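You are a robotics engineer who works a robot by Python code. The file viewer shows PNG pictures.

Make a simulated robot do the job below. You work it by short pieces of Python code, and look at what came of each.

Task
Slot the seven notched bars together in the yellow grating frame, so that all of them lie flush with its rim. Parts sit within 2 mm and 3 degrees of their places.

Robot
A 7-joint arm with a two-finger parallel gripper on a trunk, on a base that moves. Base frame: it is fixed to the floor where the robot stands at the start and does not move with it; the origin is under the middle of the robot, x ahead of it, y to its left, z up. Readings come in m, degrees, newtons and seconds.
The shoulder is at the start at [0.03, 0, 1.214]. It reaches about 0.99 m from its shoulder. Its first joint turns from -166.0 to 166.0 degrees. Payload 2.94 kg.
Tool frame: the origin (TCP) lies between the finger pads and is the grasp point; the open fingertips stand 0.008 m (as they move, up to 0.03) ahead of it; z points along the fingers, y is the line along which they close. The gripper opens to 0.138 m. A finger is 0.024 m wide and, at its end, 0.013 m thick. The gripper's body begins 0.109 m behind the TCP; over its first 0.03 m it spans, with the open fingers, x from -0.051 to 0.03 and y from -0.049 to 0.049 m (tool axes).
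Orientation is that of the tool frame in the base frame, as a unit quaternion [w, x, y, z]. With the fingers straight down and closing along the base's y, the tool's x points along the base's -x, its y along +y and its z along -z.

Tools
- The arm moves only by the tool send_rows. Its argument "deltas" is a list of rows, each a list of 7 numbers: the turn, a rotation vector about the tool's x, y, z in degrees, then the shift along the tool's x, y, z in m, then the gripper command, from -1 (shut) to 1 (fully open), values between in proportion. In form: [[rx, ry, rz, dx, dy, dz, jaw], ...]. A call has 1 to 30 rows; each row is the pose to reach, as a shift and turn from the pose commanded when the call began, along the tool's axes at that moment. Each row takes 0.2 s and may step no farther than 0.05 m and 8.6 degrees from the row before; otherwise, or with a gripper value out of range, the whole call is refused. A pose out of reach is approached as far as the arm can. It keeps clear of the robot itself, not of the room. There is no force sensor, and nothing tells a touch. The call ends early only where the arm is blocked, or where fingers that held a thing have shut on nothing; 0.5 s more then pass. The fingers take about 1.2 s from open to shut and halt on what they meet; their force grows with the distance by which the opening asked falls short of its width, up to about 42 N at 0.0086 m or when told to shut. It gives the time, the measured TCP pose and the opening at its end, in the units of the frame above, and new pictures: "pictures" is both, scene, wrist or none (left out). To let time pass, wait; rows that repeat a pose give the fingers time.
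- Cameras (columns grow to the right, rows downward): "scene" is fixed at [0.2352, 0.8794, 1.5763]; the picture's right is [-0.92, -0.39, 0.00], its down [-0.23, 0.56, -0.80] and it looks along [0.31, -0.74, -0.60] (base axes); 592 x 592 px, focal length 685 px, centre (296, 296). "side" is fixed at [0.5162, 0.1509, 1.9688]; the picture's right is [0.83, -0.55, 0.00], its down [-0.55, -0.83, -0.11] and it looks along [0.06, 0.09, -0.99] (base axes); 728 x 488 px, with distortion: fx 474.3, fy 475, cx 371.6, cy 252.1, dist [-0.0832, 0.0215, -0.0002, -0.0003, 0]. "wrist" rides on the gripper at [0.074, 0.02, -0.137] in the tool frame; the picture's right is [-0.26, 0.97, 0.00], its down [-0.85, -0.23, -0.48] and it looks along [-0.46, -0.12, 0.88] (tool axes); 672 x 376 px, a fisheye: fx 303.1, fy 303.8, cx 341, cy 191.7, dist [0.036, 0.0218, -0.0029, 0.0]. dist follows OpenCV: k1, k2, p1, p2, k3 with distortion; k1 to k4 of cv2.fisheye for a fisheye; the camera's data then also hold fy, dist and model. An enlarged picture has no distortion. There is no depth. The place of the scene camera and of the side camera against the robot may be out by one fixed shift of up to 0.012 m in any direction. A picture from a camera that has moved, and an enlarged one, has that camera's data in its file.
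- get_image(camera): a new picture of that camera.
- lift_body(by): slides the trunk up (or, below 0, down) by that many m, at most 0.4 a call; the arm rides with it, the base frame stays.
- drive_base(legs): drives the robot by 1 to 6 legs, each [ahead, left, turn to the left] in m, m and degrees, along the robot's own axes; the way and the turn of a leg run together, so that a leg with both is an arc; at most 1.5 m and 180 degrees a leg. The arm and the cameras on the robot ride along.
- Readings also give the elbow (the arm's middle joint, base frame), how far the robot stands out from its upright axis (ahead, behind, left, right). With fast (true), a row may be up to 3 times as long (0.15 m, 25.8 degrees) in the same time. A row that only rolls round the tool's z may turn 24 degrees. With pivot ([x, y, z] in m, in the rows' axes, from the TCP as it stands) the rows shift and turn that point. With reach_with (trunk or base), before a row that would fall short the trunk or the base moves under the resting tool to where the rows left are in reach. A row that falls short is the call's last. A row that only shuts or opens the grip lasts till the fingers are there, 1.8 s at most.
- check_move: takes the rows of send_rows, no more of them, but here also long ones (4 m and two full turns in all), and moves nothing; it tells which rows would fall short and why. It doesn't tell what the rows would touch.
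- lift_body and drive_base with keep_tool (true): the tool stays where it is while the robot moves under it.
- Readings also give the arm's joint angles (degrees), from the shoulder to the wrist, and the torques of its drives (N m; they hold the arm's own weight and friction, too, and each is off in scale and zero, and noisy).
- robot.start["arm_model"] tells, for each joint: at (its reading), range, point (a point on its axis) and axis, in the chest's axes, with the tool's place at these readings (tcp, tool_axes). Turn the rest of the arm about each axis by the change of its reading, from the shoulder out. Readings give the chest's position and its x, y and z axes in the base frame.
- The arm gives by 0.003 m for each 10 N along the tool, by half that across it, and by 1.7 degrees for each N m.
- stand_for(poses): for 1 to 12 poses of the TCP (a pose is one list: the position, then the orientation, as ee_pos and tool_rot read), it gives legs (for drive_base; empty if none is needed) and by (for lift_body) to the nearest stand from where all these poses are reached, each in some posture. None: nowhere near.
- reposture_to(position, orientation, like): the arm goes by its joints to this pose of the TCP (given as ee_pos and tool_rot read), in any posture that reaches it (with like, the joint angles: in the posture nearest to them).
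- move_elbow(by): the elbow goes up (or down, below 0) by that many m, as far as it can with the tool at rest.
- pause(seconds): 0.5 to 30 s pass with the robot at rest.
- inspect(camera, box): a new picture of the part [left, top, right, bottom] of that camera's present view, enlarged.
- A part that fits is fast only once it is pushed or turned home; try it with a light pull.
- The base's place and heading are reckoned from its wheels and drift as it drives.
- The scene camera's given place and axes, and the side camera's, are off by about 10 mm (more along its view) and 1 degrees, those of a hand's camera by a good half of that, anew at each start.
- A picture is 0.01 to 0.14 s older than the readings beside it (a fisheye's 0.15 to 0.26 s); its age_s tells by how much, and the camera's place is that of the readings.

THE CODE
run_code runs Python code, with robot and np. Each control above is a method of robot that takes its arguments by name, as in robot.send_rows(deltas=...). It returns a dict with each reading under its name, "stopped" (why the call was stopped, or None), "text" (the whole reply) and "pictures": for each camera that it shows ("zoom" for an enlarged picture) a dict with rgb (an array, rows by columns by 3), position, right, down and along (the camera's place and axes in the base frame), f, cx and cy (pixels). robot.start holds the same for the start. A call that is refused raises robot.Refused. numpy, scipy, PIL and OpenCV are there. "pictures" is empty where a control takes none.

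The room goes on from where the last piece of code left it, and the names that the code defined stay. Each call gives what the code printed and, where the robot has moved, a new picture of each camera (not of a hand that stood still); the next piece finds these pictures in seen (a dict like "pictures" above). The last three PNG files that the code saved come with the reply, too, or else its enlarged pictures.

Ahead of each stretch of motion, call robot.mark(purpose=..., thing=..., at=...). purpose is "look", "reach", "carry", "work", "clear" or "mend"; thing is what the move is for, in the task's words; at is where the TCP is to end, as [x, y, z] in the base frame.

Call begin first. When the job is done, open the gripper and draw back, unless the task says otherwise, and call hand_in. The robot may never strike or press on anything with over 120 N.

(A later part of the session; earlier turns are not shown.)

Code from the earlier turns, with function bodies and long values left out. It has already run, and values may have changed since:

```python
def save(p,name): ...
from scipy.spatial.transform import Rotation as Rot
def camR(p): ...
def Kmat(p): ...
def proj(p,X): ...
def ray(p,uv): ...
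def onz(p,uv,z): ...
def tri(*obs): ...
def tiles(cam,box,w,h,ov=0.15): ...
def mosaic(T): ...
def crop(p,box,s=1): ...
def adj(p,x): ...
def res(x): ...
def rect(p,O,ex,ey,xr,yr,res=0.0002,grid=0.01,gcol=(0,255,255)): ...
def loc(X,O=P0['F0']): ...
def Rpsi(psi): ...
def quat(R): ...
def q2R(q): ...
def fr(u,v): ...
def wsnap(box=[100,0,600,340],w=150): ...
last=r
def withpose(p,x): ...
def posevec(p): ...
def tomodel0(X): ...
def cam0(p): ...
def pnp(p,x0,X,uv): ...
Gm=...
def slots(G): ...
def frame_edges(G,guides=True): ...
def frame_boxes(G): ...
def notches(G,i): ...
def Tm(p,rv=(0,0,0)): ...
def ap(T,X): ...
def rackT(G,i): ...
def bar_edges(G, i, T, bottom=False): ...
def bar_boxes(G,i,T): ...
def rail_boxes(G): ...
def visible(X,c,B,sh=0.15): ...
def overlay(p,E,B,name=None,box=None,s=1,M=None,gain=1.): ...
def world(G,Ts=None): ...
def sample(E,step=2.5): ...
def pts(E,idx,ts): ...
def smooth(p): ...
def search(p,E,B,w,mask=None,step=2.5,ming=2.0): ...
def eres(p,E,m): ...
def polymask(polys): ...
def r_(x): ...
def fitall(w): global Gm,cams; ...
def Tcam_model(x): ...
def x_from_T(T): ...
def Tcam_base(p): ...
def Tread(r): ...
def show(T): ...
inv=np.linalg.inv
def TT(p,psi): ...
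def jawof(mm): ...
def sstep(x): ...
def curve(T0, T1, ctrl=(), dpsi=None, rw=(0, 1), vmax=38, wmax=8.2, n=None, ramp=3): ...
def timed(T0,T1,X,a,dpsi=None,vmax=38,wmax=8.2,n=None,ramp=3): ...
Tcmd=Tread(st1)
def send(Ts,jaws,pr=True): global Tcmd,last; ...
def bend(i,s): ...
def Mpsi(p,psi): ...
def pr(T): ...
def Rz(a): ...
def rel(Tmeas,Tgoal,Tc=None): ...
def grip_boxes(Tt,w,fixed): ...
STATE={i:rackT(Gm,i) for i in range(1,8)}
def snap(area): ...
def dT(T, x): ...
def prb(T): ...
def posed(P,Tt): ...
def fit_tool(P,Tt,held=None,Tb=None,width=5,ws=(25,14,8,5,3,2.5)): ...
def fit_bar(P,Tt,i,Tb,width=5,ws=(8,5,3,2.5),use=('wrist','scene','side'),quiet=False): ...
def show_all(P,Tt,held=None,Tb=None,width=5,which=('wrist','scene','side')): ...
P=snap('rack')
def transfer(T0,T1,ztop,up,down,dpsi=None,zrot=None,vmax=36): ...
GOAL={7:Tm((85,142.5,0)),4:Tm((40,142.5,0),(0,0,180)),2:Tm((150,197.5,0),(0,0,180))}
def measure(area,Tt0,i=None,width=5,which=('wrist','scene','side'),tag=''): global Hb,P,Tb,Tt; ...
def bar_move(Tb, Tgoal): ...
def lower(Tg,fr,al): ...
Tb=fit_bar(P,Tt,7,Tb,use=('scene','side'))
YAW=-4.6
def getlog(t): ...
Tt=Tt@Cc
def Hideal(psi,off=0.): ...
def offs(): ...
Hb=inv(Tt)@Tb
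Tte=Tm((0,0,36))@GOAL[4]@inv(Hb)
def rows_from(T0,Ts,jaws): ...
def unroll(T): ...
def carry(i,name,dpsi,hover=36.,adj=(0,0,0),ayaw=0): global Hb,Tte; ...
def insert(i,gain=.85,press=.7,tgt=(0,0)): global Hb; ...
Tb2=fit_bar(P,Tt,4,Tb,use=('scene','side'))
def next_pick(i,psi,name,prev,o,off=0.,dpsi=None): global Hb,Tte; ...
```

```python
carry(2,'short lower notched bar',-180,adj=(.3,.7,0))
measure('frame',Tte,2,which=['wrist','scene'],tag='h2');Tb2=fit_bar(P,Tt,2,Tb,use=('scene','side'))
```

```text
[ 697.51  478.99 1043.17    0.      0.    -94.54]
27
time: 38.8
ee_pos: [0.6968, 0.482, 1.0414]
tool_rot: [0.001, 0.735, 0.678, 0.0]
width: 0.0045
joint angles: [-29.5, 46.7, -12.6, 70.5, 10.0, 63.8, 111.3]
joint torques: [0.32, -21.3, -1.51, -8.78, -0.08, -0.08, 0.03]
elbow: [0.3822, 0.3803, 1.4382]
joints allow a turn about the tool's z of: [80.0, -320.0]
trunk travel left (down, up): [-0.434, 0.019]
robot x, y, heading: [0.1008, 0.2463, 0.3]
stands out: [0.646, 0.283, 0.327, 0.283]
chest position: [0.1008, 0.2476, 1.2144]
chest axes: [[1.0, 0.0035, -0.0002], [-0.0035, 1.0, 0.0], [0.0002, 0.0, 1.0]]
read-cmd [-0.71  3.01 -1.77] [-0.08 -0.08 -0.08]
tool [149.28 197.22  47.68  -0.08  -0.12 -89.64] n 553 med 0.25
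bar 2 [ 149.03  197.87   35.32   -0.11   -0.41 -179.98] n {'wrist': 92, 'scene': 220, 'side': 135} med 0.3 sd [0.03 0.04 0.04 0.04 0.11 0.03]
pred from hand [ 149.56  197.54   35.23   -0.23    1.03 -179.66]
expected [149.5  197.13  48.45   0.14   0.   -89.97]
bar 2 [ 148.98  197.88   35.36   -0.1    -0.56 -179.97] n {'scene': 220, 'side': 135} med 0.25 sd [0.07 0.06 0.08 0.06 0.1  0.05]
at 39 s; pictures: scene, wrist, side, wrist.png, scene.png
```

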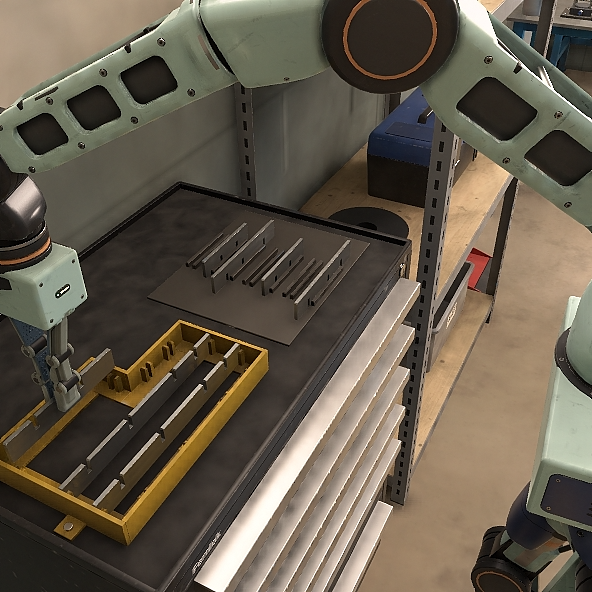

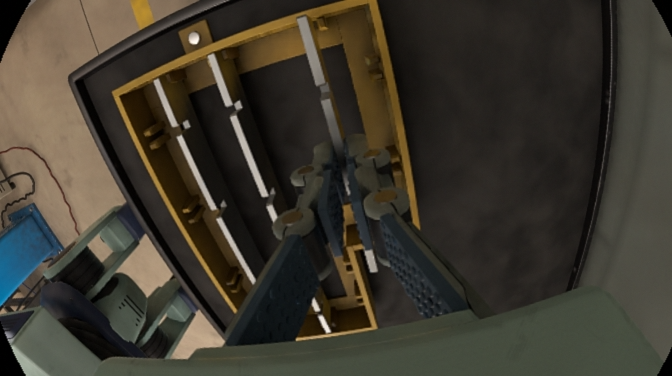

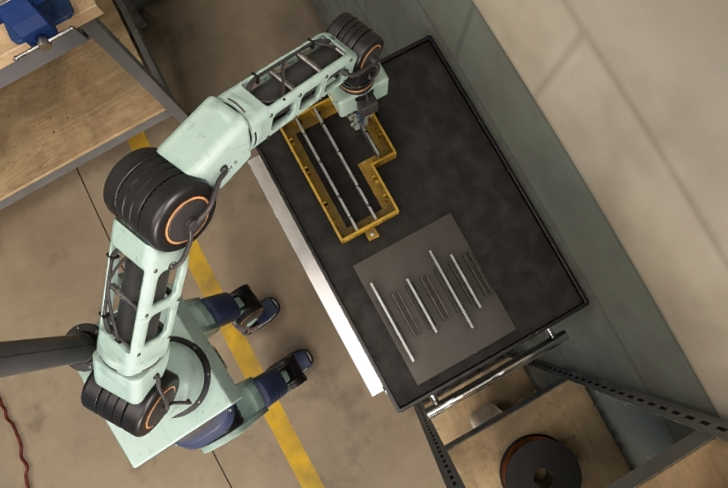

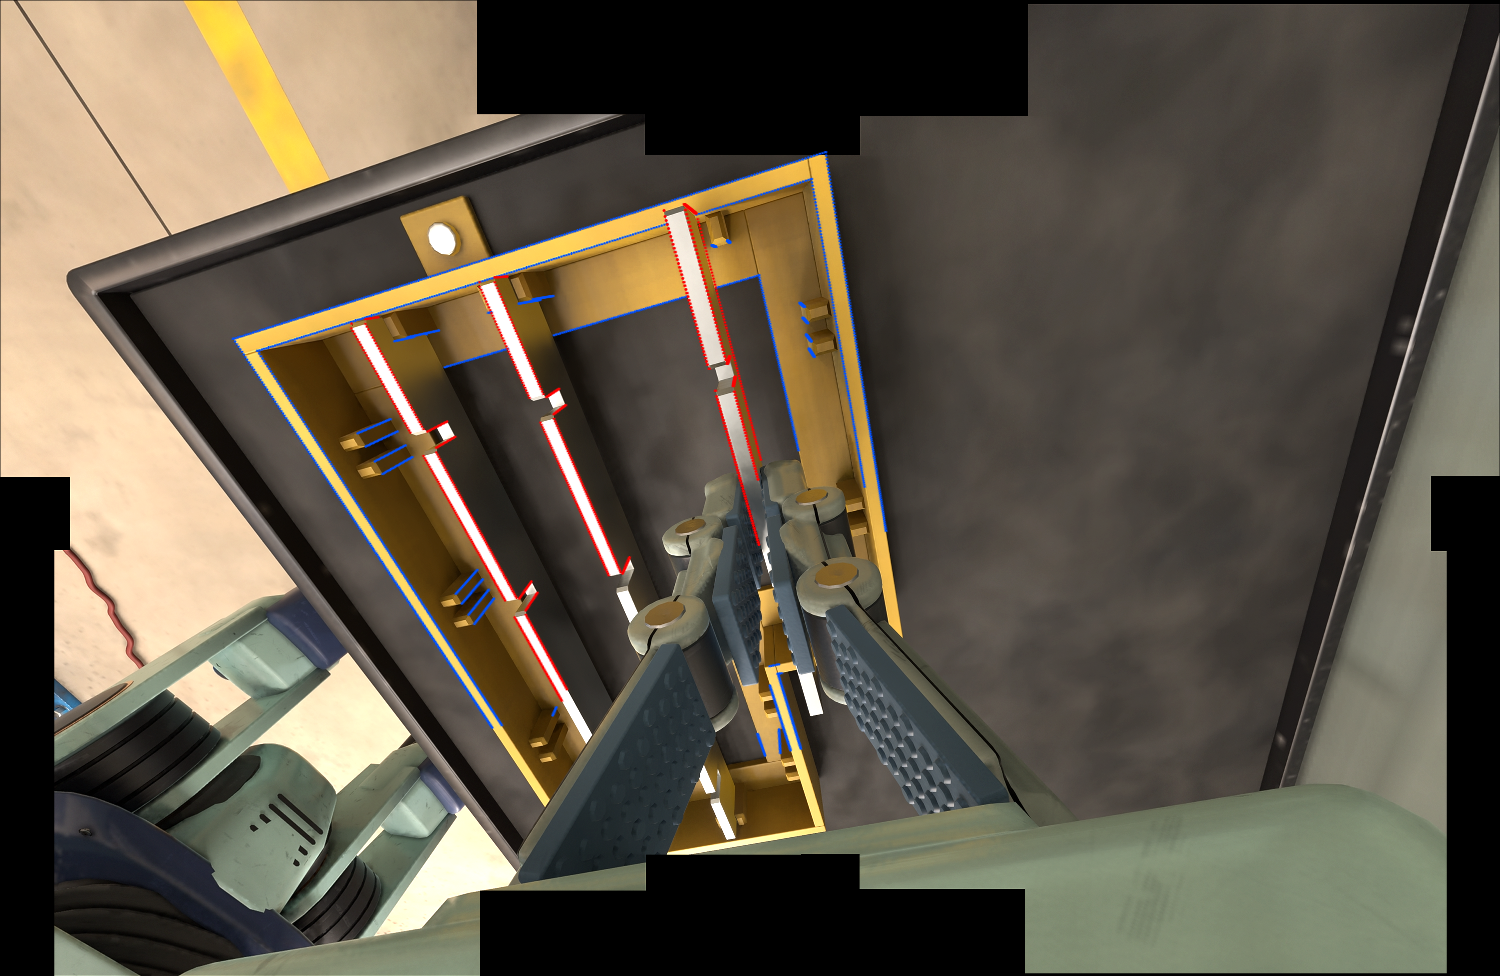

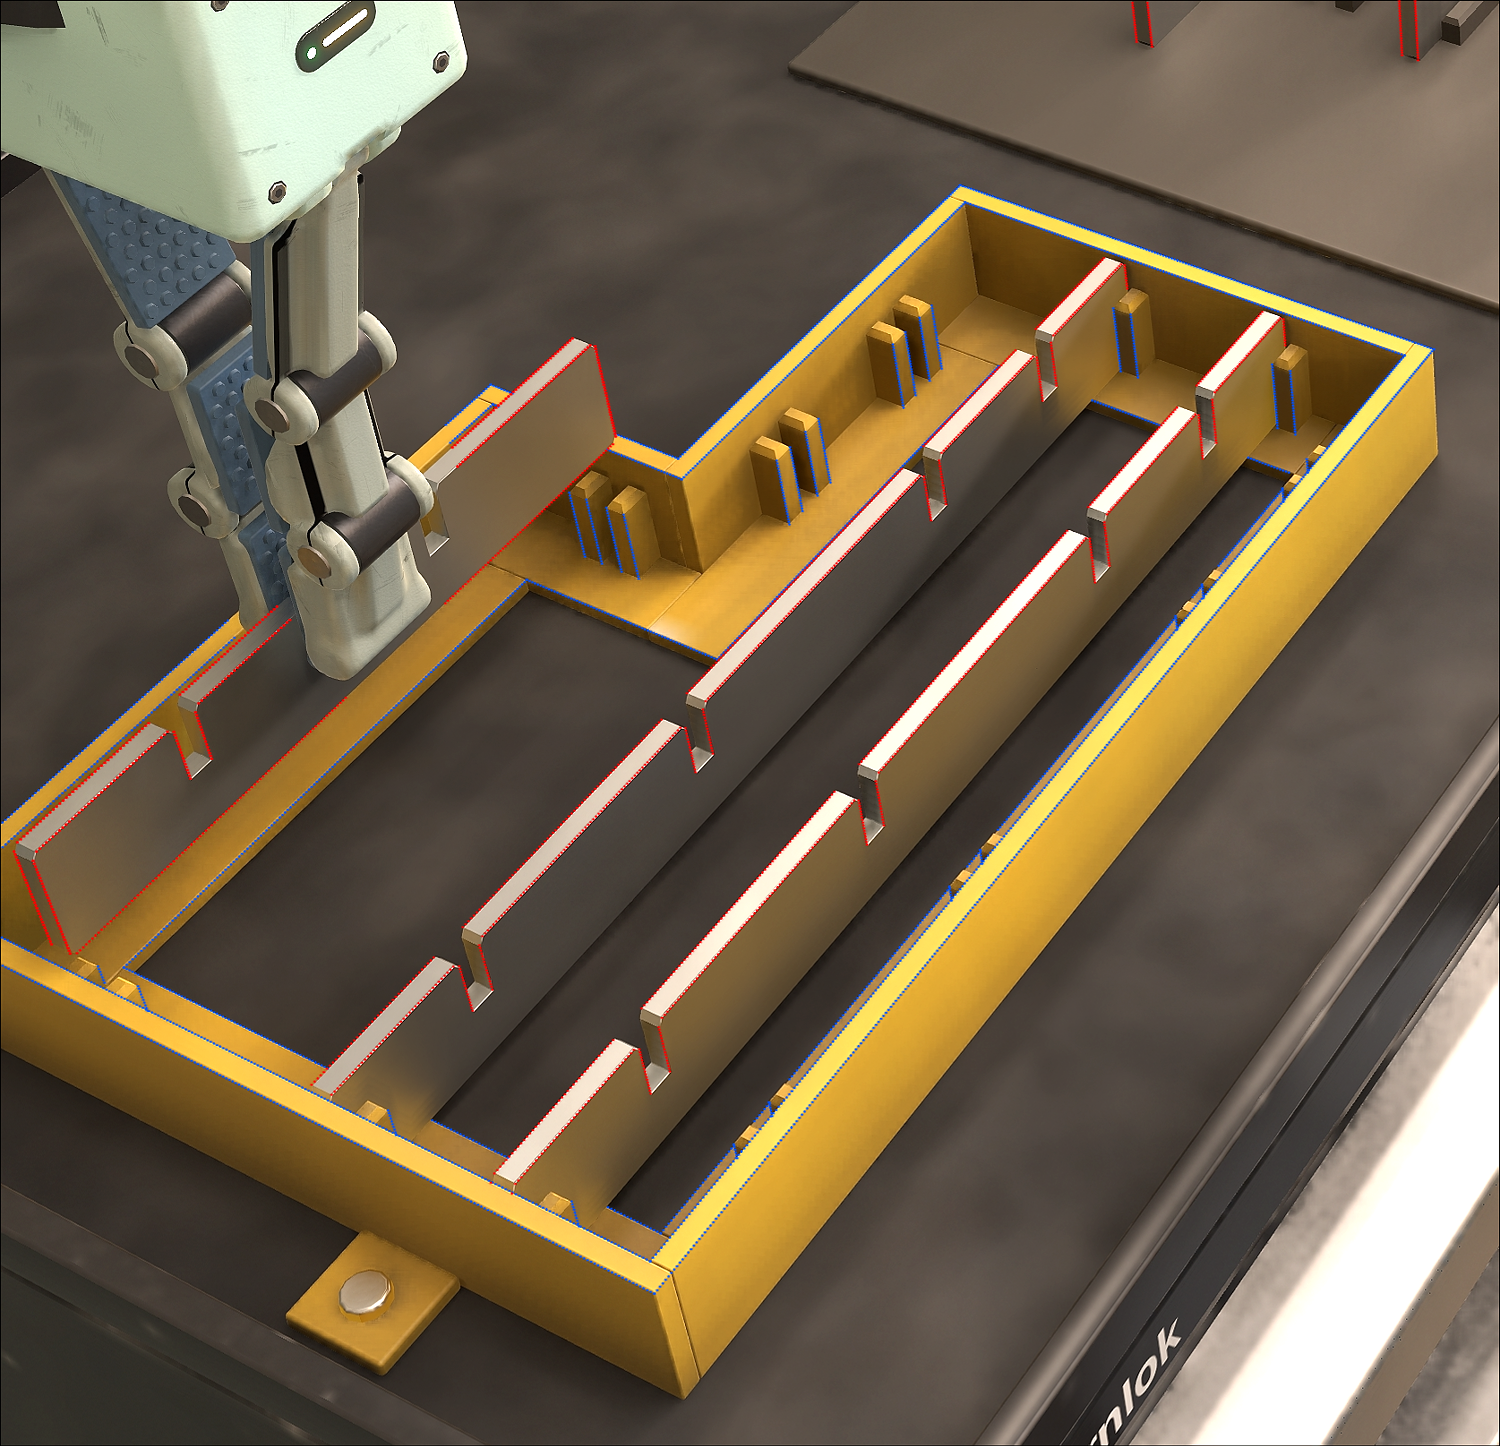

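```python
def insert(i,gain=.85,press=1.0,tgt=(0,0)):
    global Hb
    Hb=inv(Tt)@Tb;G=Tm((*tgt,0))@GOAL[i]
    e=np.r_[Tb[:3,3]-G[:3,3],Rot.from_matrix(Tb[:3,:3]@G[:3,:3].T).as_rotvec(degrees=True)]
    k=np.full(6,1-gain);k[4 if i in(2,4,7) else 3]=.65;e*=k;e[2]=-press
    Tg=bar_move(Tb,dT(G,e))
    send(lower(Tg,[.03,.10,.20,.32,.45,.60,.77,.92,1],[1]*9),-1)
insert(2,tgt=(0,.1))
measure('frame',GOAL[2]@inv(Hb),2,which=['scene'],tag='s2');Tb2=fit_bar(P,Tt,2,Tb,use=('scene','side'))
for j in(7,4): STATE[j]=fit_bar(P,Tt,j,STATE[j])
```

```text
time: 41.0
ee_pos: [0.6974, 0.4797, 1.0062]
tool_rot: [-0.001, 0.736, 0.677, 0.0]
width: 0.0045
joint angles: [-29.0, 49.5, -12.1, 71.5, 10.7, 60.2, 110.5]
joint torques: [-0.46, -21.43, -1.54, -7.64, -0.23, 0.04, 0.11]
elbow: [0.3892, 0.3847, 1.423]
joints allow a turn about the tool's z of: [80.0, -320.0]
trunk travel left (down, up): [-0.434, 0.019]
robot x, y, heading: [0.1007, 0.2463, 0.3]
stands out: [0.648, 0.283, 0.325, 0.283]
chest position: [0.1006, 0.2477, 1.2144]
chest axes: [[1.0, 0.0036, 0.0001], [-0.0036, 1.0, -0.0001], [-0.0001, 0.0001, 1.0]]
read-cmd [-0.94  1.03 -0.65] [-0.02 -0.06 -0.23]
tool [150.37 196.44  12.61   0.29   0.18 -90.1 ] n 486 med 0.26
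bar 2 [150.35 197.07   0.02   0.05  -0.25 179.94] n {'wrist': 102, 'scene': 172, 'side': 99} med 0.25 sd [0.02 0.06 0.04 0.05 0.14 0.03]
pred from hand [150.06 197.18   0.25   0.26  -0.11 179.56]
expected [150.34 196.83  12.36   0.03   0.29 -89.66]
bar 2 [150.26 197.1    0.11   0.08  -0.46 179.97] n {'scene': 172, 'side': 99} med 0.25 sd [0.08 0.08 0.1  0.1  0.11 0.08]
bar 7 [ 84.73 143.05   0.03  -0.01  -0.57   0.02] n {'wrist': 144, 'scene': 372, 'side': 230} med 0.24 sd [0.02 0.03 0.03 0.02 0.08 0.01]
bar 4 [ 40.38 142.52   0.05   0.01  -0.51 180.  ] n {'wrist': 192, 'scene': 373, 'side': 211} med 0.02 sd [0.01 0.03 0.02 0.02 0.08 0.01]
at 41 s; pictures: scene, wrist, side, scene.png
```

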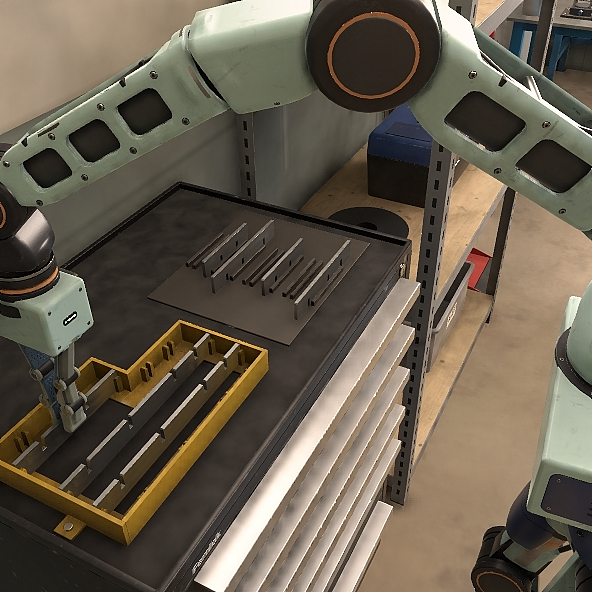

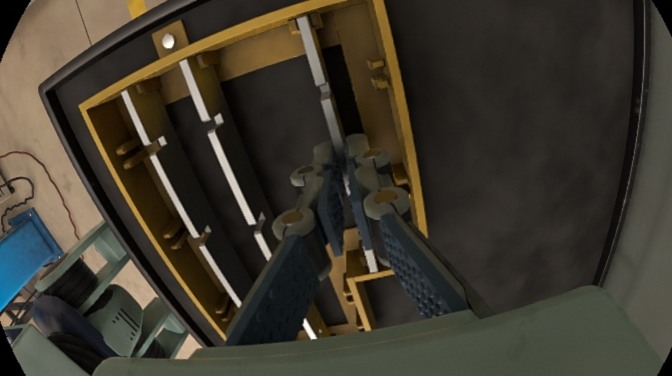

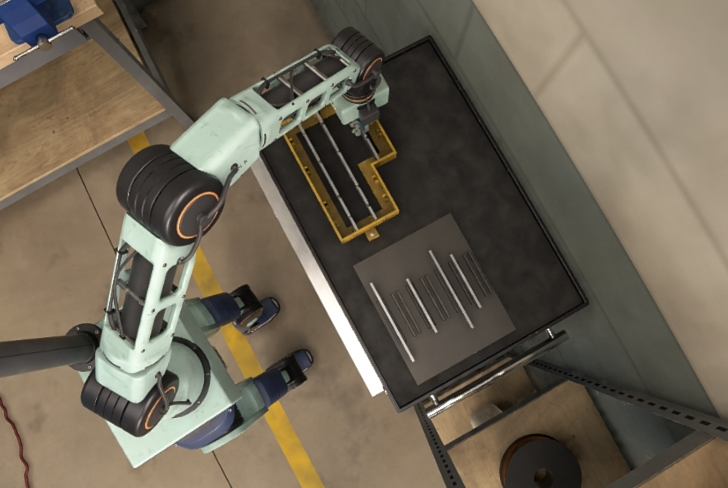

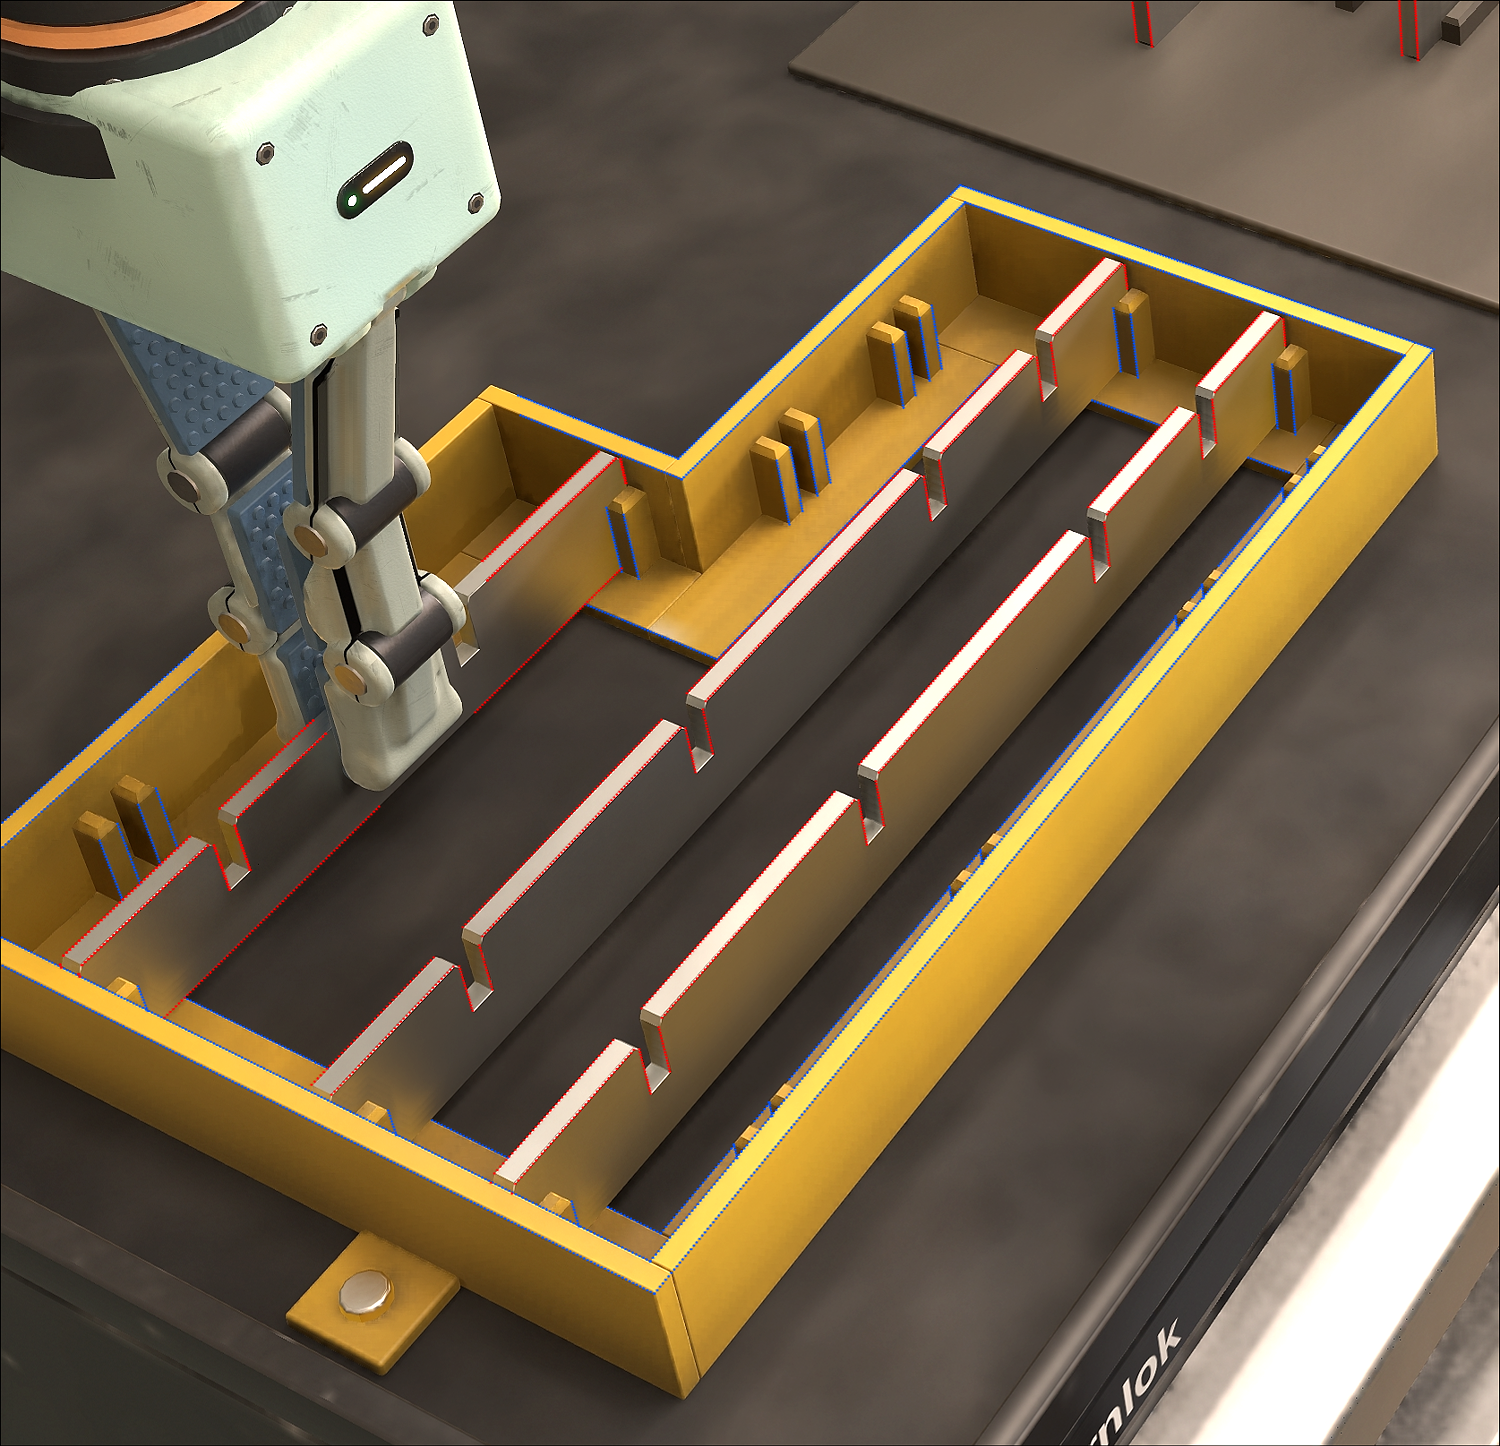

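```python
Tg=Tcmd.copy();Tg[:3,3]+=Rz(YAW)@[-.3,.85,0]
send([Tg],-1,False)
STATE[2]=Tm((-.2,.6,0))@Tb
GOAL.update({3:Tm((67.5,40,0),(0,0,90)),6:Tm((67.5,85,0),(0,0,-90)),5:Tm((95,170,0),(0,0,90)),1:Tm((95,240,0),(0,0,-90))})
for i in(3,6,5,1): print(i,[ap(GOAL[i],[0,y,0]).round(1) for y in notches(Gm,i)])
next_pick(3,-90,'short cross bar','short lower notched bar',[532.0,295.0,993.6],off=4.)
measure('rack',Tte,3,which=['wrist'],tag='g3')
```

```text
3 [array([85., 40.,  0.]), array([40., 40.,  0.])]
6 [array([40., 85.,  0.]), array([85., 85.,  0.])]
5 [array([150., 170.,   0.]), array([ 85., 170.,   0.]), array([ 40., 170.,   0.])]
1 [array([ 40., 240.,   0.]), array([ 85., 240.,   0.]), array([150., 240.,   0.])]
grasp [ 597.77  103.11 1007.6     0.      0.    -94.57]
16
time: 46.6
ee_pos: [0.5974, 0.105, 1.0081]
tool_rot: [-0.001, 0.735, 0.678, 0.001]
width: 0.0047
joint angles: [5.1, 32.3, -15.8, 103.8, 11.9, 45.5, 67.9]
joint torques: [0.57, -16.29, -1.5, -5.86, -0.23, 0.48, 0.08]
elbow: [0.3495, 0.2212, 1.4996]
joints allow a turn about the tool's z of: [140.0, -300.0]
trunk travel left (down, up): [-0.434, 0.019]
robot x, y, heading: [0.1008, 0.2463, 0.3]
stands out: [0.548, 0.283, 0.283, 0.283]
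chest position: [0.0998, 0.2473, 1.2146]
chest axes: [[1.0, 0.0036, -0.0003], [-0.0036, 1.0, 0.0], [0.0003, 0.0, 1.0]]
read-cmd [-0.37  1.89  0.5 ] [ 0.16 -0.01 -0.05]
tool [  79.82 -186.31   13.41    0.11   -0.03  -90.07] n 260 med 0.4
bar 3 [  79.73 -189.75    0.21    0.3    -1.58    0.24] n {'wrist': 40, 'scene': 74, 'side': 0} med 0.26 sd [0.06 0.15 0.21 0.29 0.16 0.1 ]
pred from hand [  79.83 -190.28   -0.6     0.11   -0.03   -0.07]
expected [  80.95 -186.     14.      0.      0.    -90.  ]
at 47 s; pictures: scene, wrist, side, wrist.png
```

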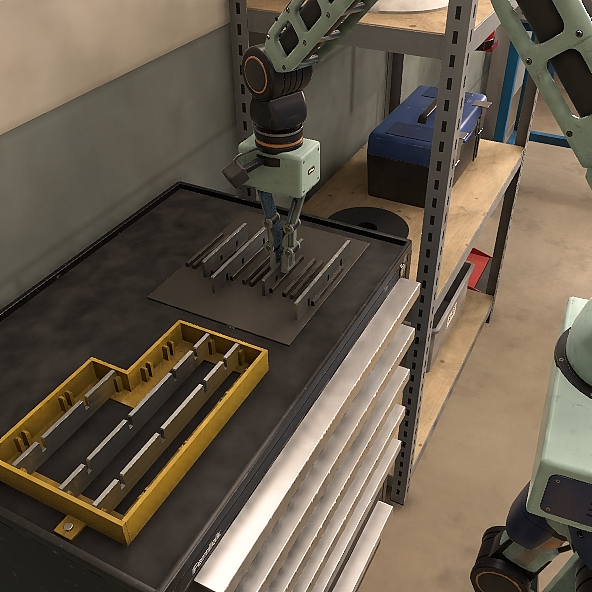

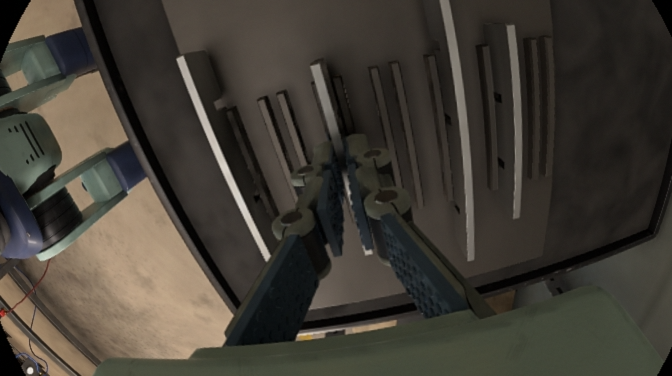

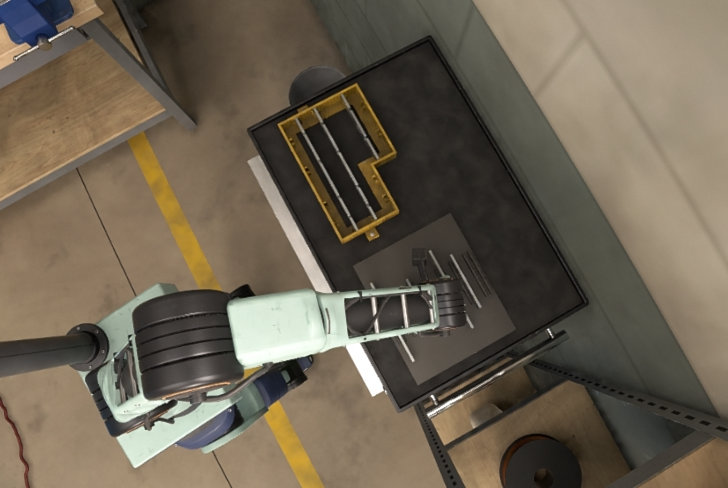

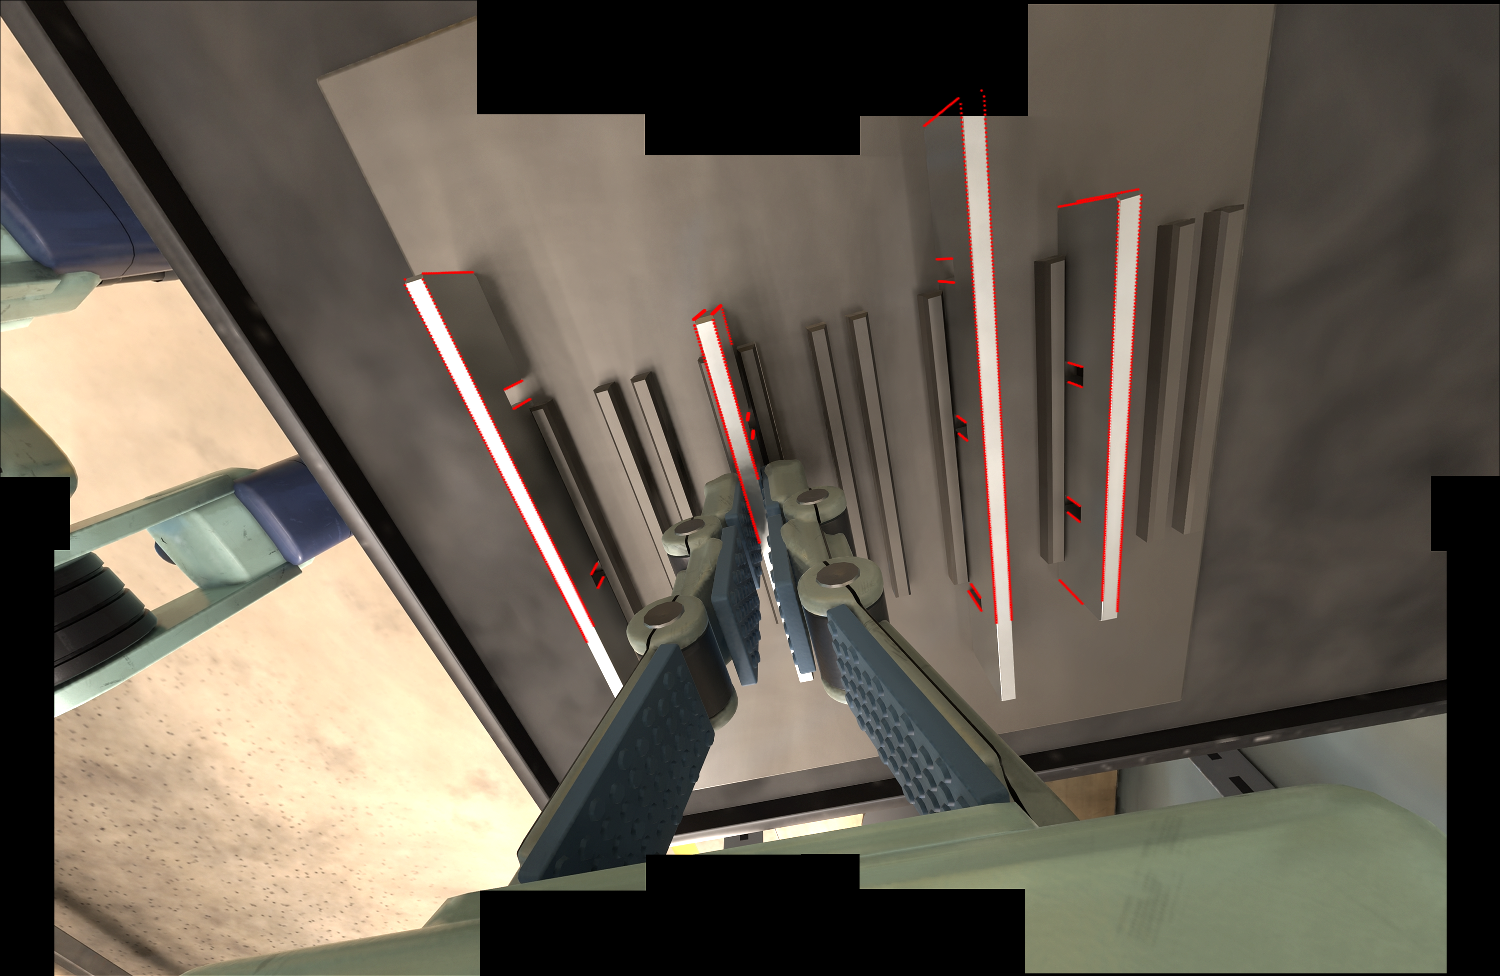

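```python
def sq(): # bar square in the pads, keeping its measured place
    global Tb
    H=inv(Tt)@Tb;H[:3,:3]=Hb[:3,:3];H[1,3]=0;Tb=Tt@H
sq();carry(3,'short cross bar',90,adj=(-.3,-.7,0))
measure('frame',Tte,3,tag='h3');Tb2=fit_bar(P,Tt,3,Tb,use=('scene','side'))
STATE[3]=Tb
for j in(7,4,2): STATE[j]=fit_bar(P,Tt,j,STATE[j])
```

```text
[ 599.83  329.28 1043.38    0.      0.     -4.5 ]
16
time: 50.3
ee_pos: [0.5999, 0.3308, 1.0416]
tool_rot: [0.0, 0.041, 0.999, 0.0]
width: 0.0047
joint angles: [-5.9, 26.7, 4.8, 105.0, -2.9, 48.5, 17.1]
joint torques: [-1.06, -16.39, 0.89, -7.71, -0.06, 0.13, 0.13]
elbow: [0.3203, 0.2734, 1.5169]
joints allow a turn about the tool's z of: [210.0, -230.0]
trunk travel left (down, up): [-0.434, 0.019]
robot x, y, heading: [0.1008, 0.2463, 0.3]
stands out: [0.552, 0.283, 0.283, 0.283]
chest position: [0.0997, 0.2473, 1.2146]
chest axes: [[1.0, 0.0035, -0.0001], [-0.0035, 1.0, 0.0], [0.0001, 0.0, 1.0]]
read-cmd [ 0.07  1.52 -1.78] [ 0.   0.  -0.2]
tool [65.15 39.89 48.03 -0.02  0.07 -0.09] n 1111 med 0.26
bar 3 [68.81 39.78 35.39  0.18 -0.06 89.72] n {'wrist': 57, 'scene': 155, 'side': 0} med 0.23 sd [0.05 0.05 0.07 0.09 0.07 0.05]
pred from hand [68.6  39.88 34.84 -0.02  0.07 89.91]
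expected [64.04 40.   49.19  0.   -0.    0.  ]
bar 3 [70.54 37.45 32.85  0.14 -0.31 90.01] n {'scene': 154, 'side': 0} med 0.03 sd [0.78 1.08 1.16 0.16 0.17 0.16]
bar 7 [ 84.75 143.03   0.01   0.01  -0.52   0.04] n {'wrist': 276, 'scene': 335, 'side': 38} med 0.24 sd [0.03 0.04 0.05 0.04 0.07 0.02]
bar 4 [  40.41  142.52   -0.01    0.03   -0.34 -180.  ] n {'wrist': 332, 'scene': 335, 'side': 63} med 0.24 sd [0.02 0.04 0.04 0.03 0.07 0.01]
bar 2 [149.77 197.89   0.1    0.03  -0.66 179.94] n {'wrist': 217, 'scene': 245, 'side': 40} med 0.25 sd [0.05 0.05 0.06 0.07 0.07 0.05]
at 50 s; pictures: scene, wrist, side, wrist.png, scene.png, side.png
```

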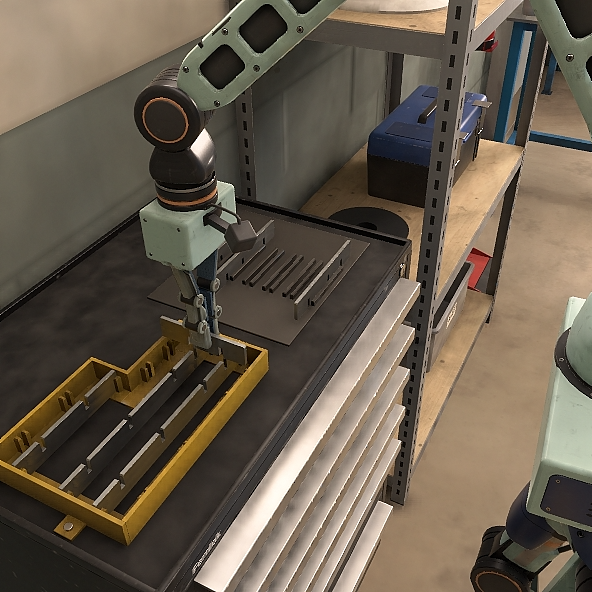

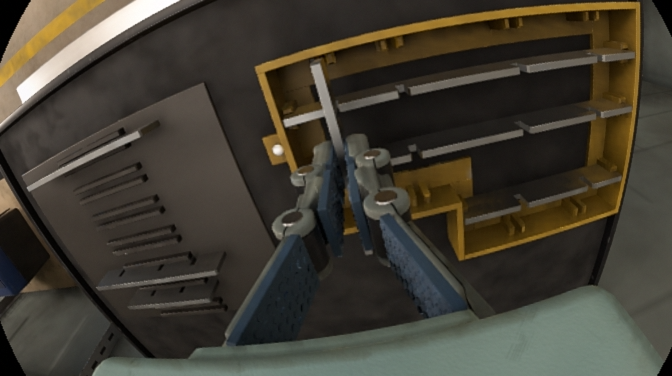

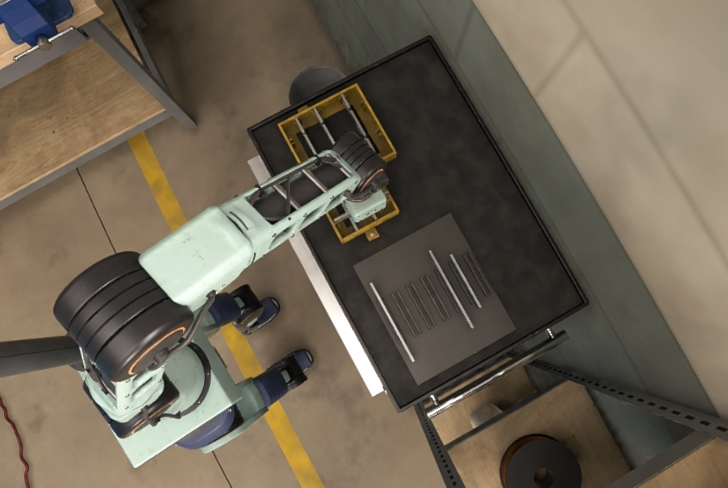

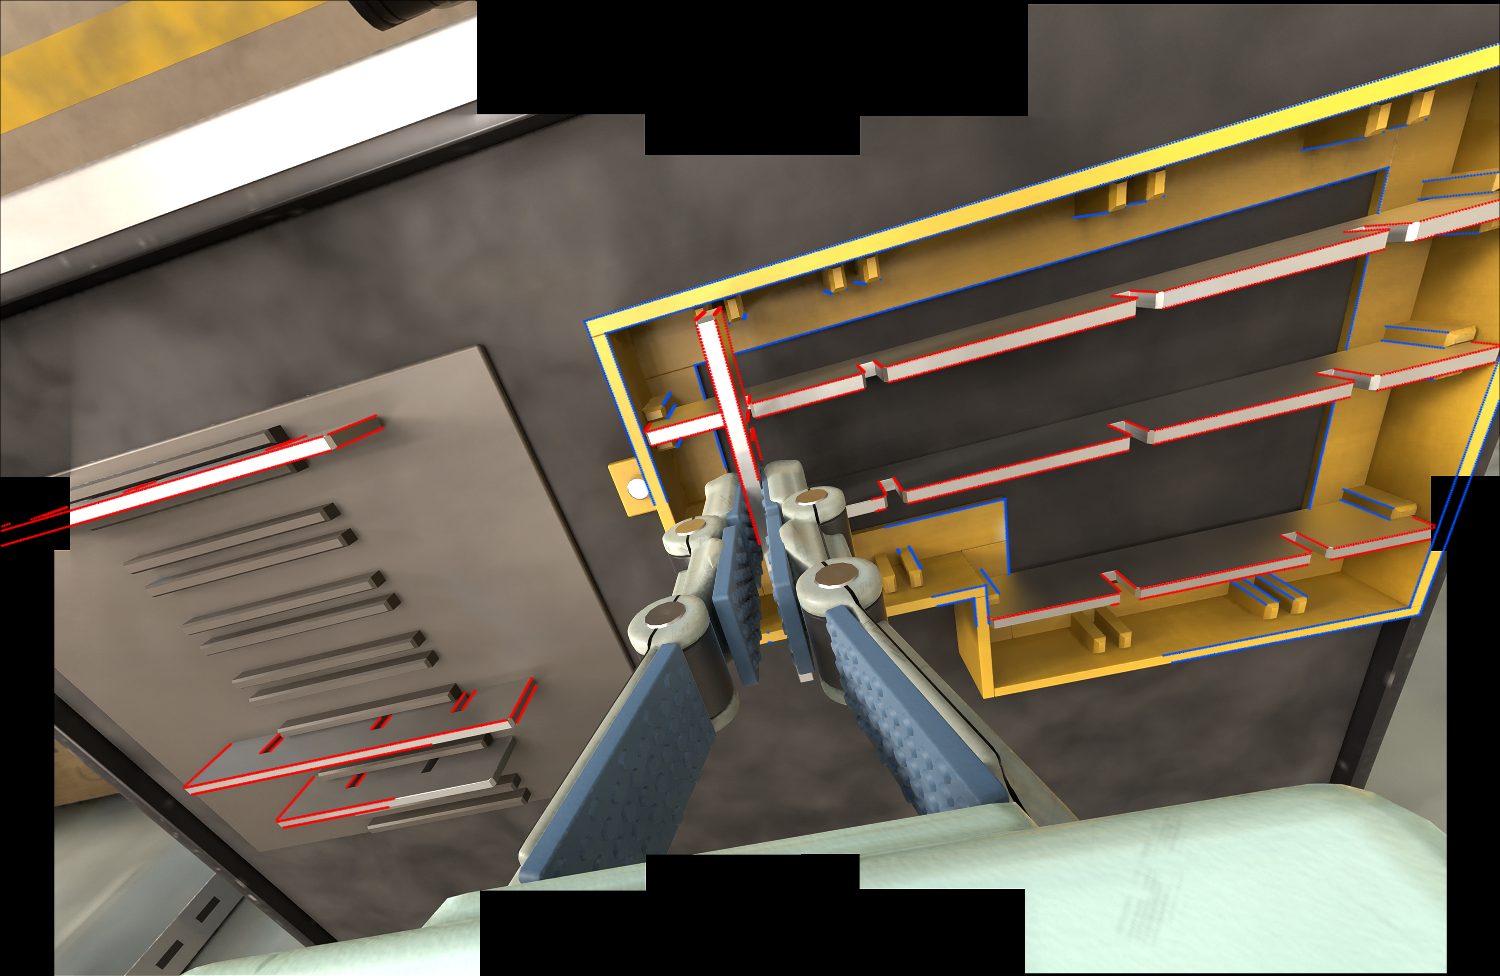

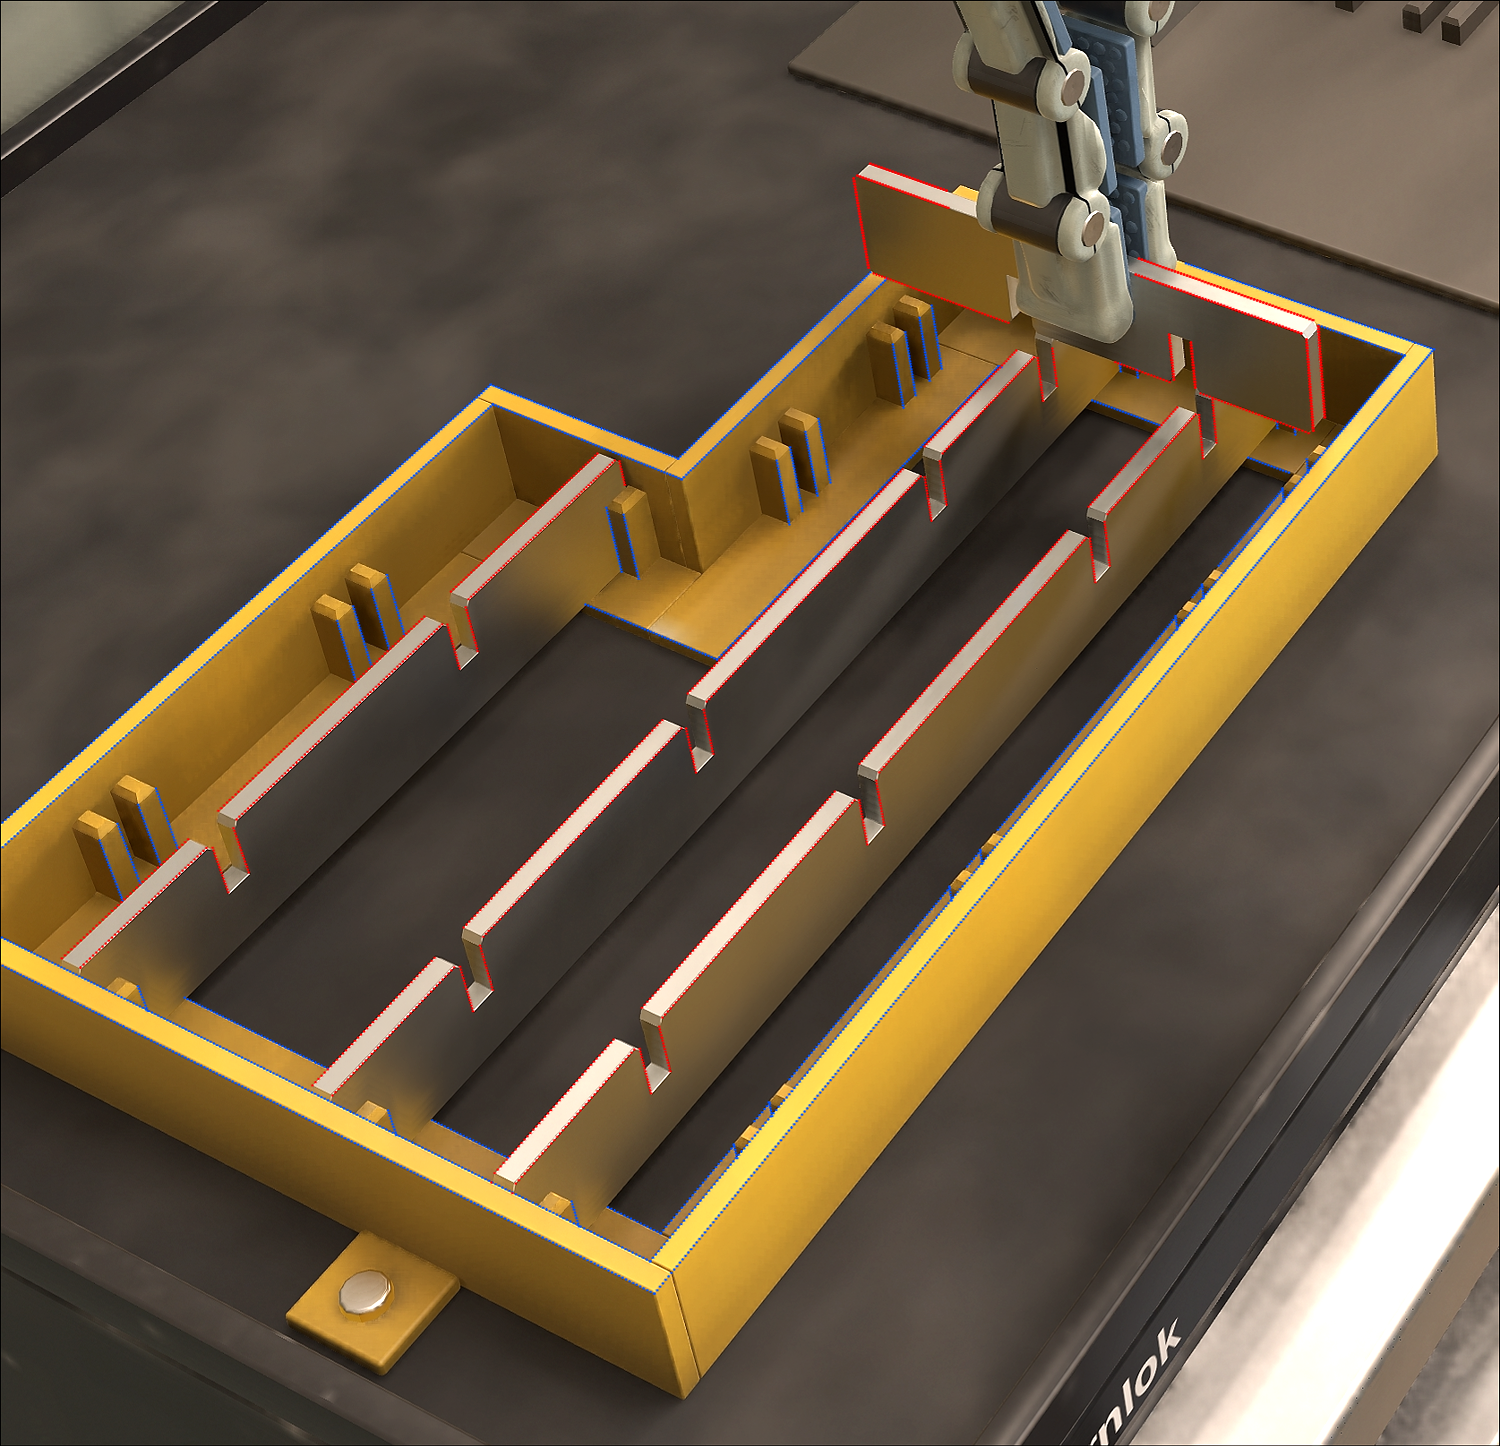

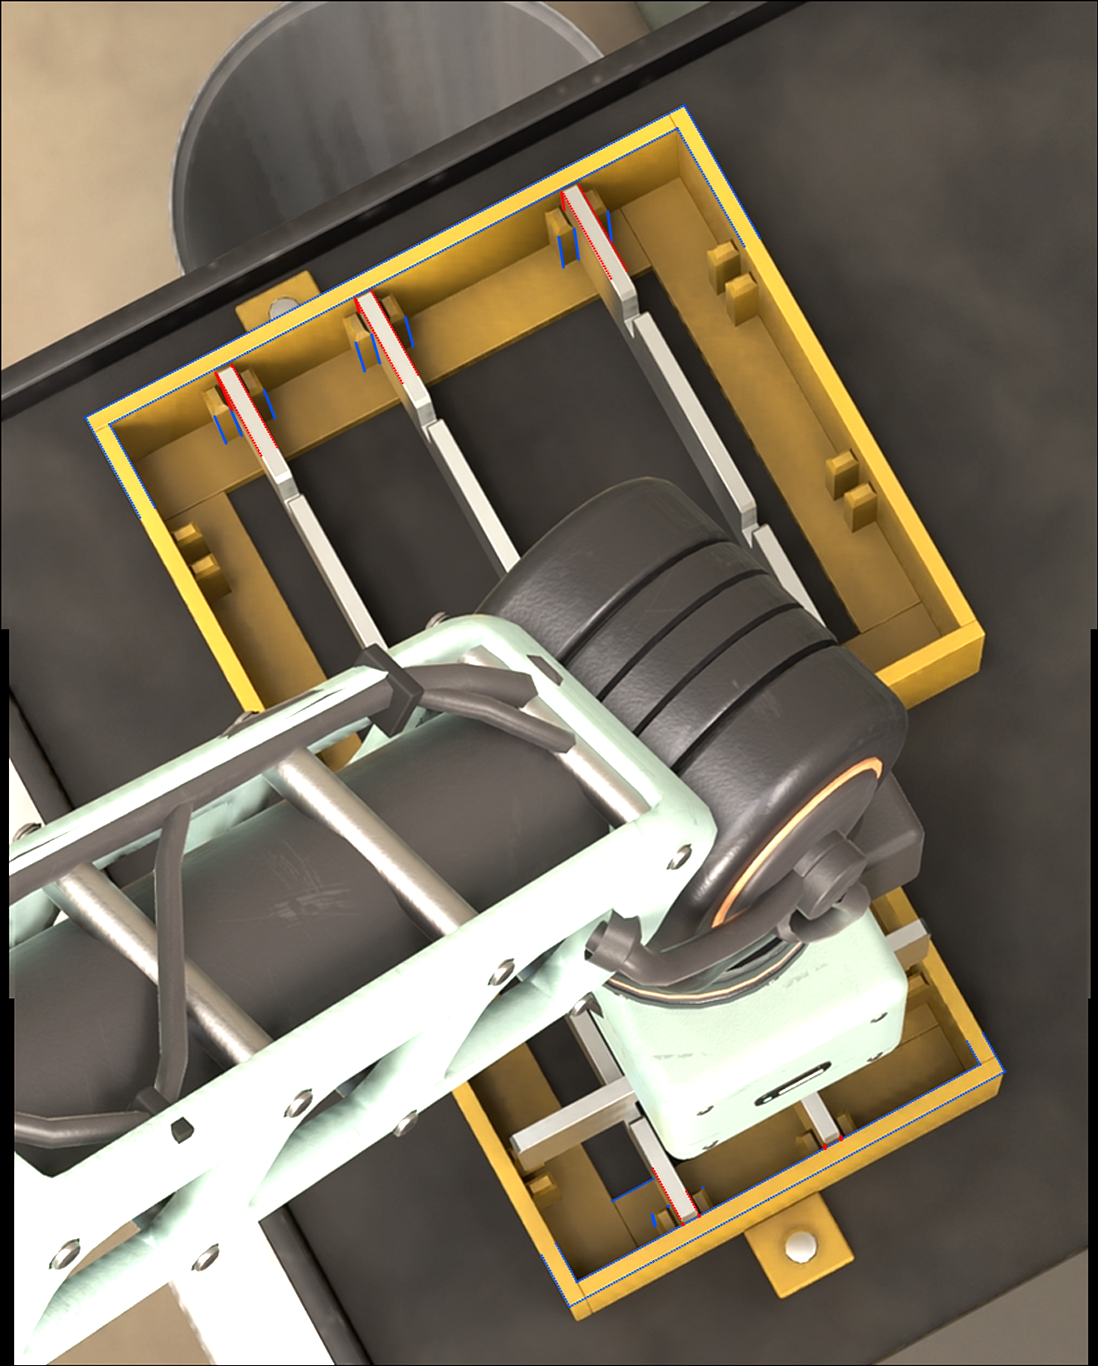

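```python
def grip_boxes(Tt,w,fixed):
    h=w/2+.2;B=[]
    for s in(-1,1):
        for (y0,y1,z0,z1,x) in((h,h+14,-5,30,13.),(h,h+25,-57,6,15.),(h+4,h+28,-75,-50,15),(h+12,52,-109,-75,15)):
            B.append((Tt,(-x,min(s*y0,s*y1),z0),(x,max(s*y0,s*y1),z1)))
    B.append((Tt,(-31,-50,-185),(31,50,-107)));B.append((Tt,(-53,-20,-185),(0,20,-107)))
    if fixed:
        B+=[(Tt,(30,-10,-180),(95,45,-125)),(Tt,(-33,-33,-300),(33,33,-185))]
        Tmb=Tread(last)@inv(Tt);el=ap(inv(Tmb),np.array(last['elbow'])*1000);sh=ap(inv(Tmb),np.array(last['chest position'])*1000+[30,0,0]);wr=ap(Tt,[0,0,-272])
        for a,b in((wr,el),(el,sh)):
            d=b-a;l=np.linalg.norm(d);d/=l;e=np.cross(d,[0,0,1]);e/=np.linalg.norm(e);T=np.eye(4);T[:3,:3]=np.c_[d,e,np.cross(d,e)];T[:3,3]=a;B.append((T,(-40,-38,-40),(l+50,38,40)))
    return B
Tb=fit_bar(P,Tt,3,Tb);Tb2=fit_bar(P,Tt,3,Tb,use=('scene','side'))
```

```text
bar 3 [68.83 39.77 35.36  0.14 -0.04 89.71] n {'wrist': 58, 'scene': 158, 'side': 27} med 0.26 sd [0.05 0.05 0.06 0.09 0.07 0.04]
bar 3 [69.12 39.39 34.95  0.1  -0.07 89.75] n {'scene': 156, 'side': 36} med 0.25 sd [0.08 0.09 0.1  0.13 0.07 0.05]
at 50 s; pictures: none, as the robot has not moved
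```

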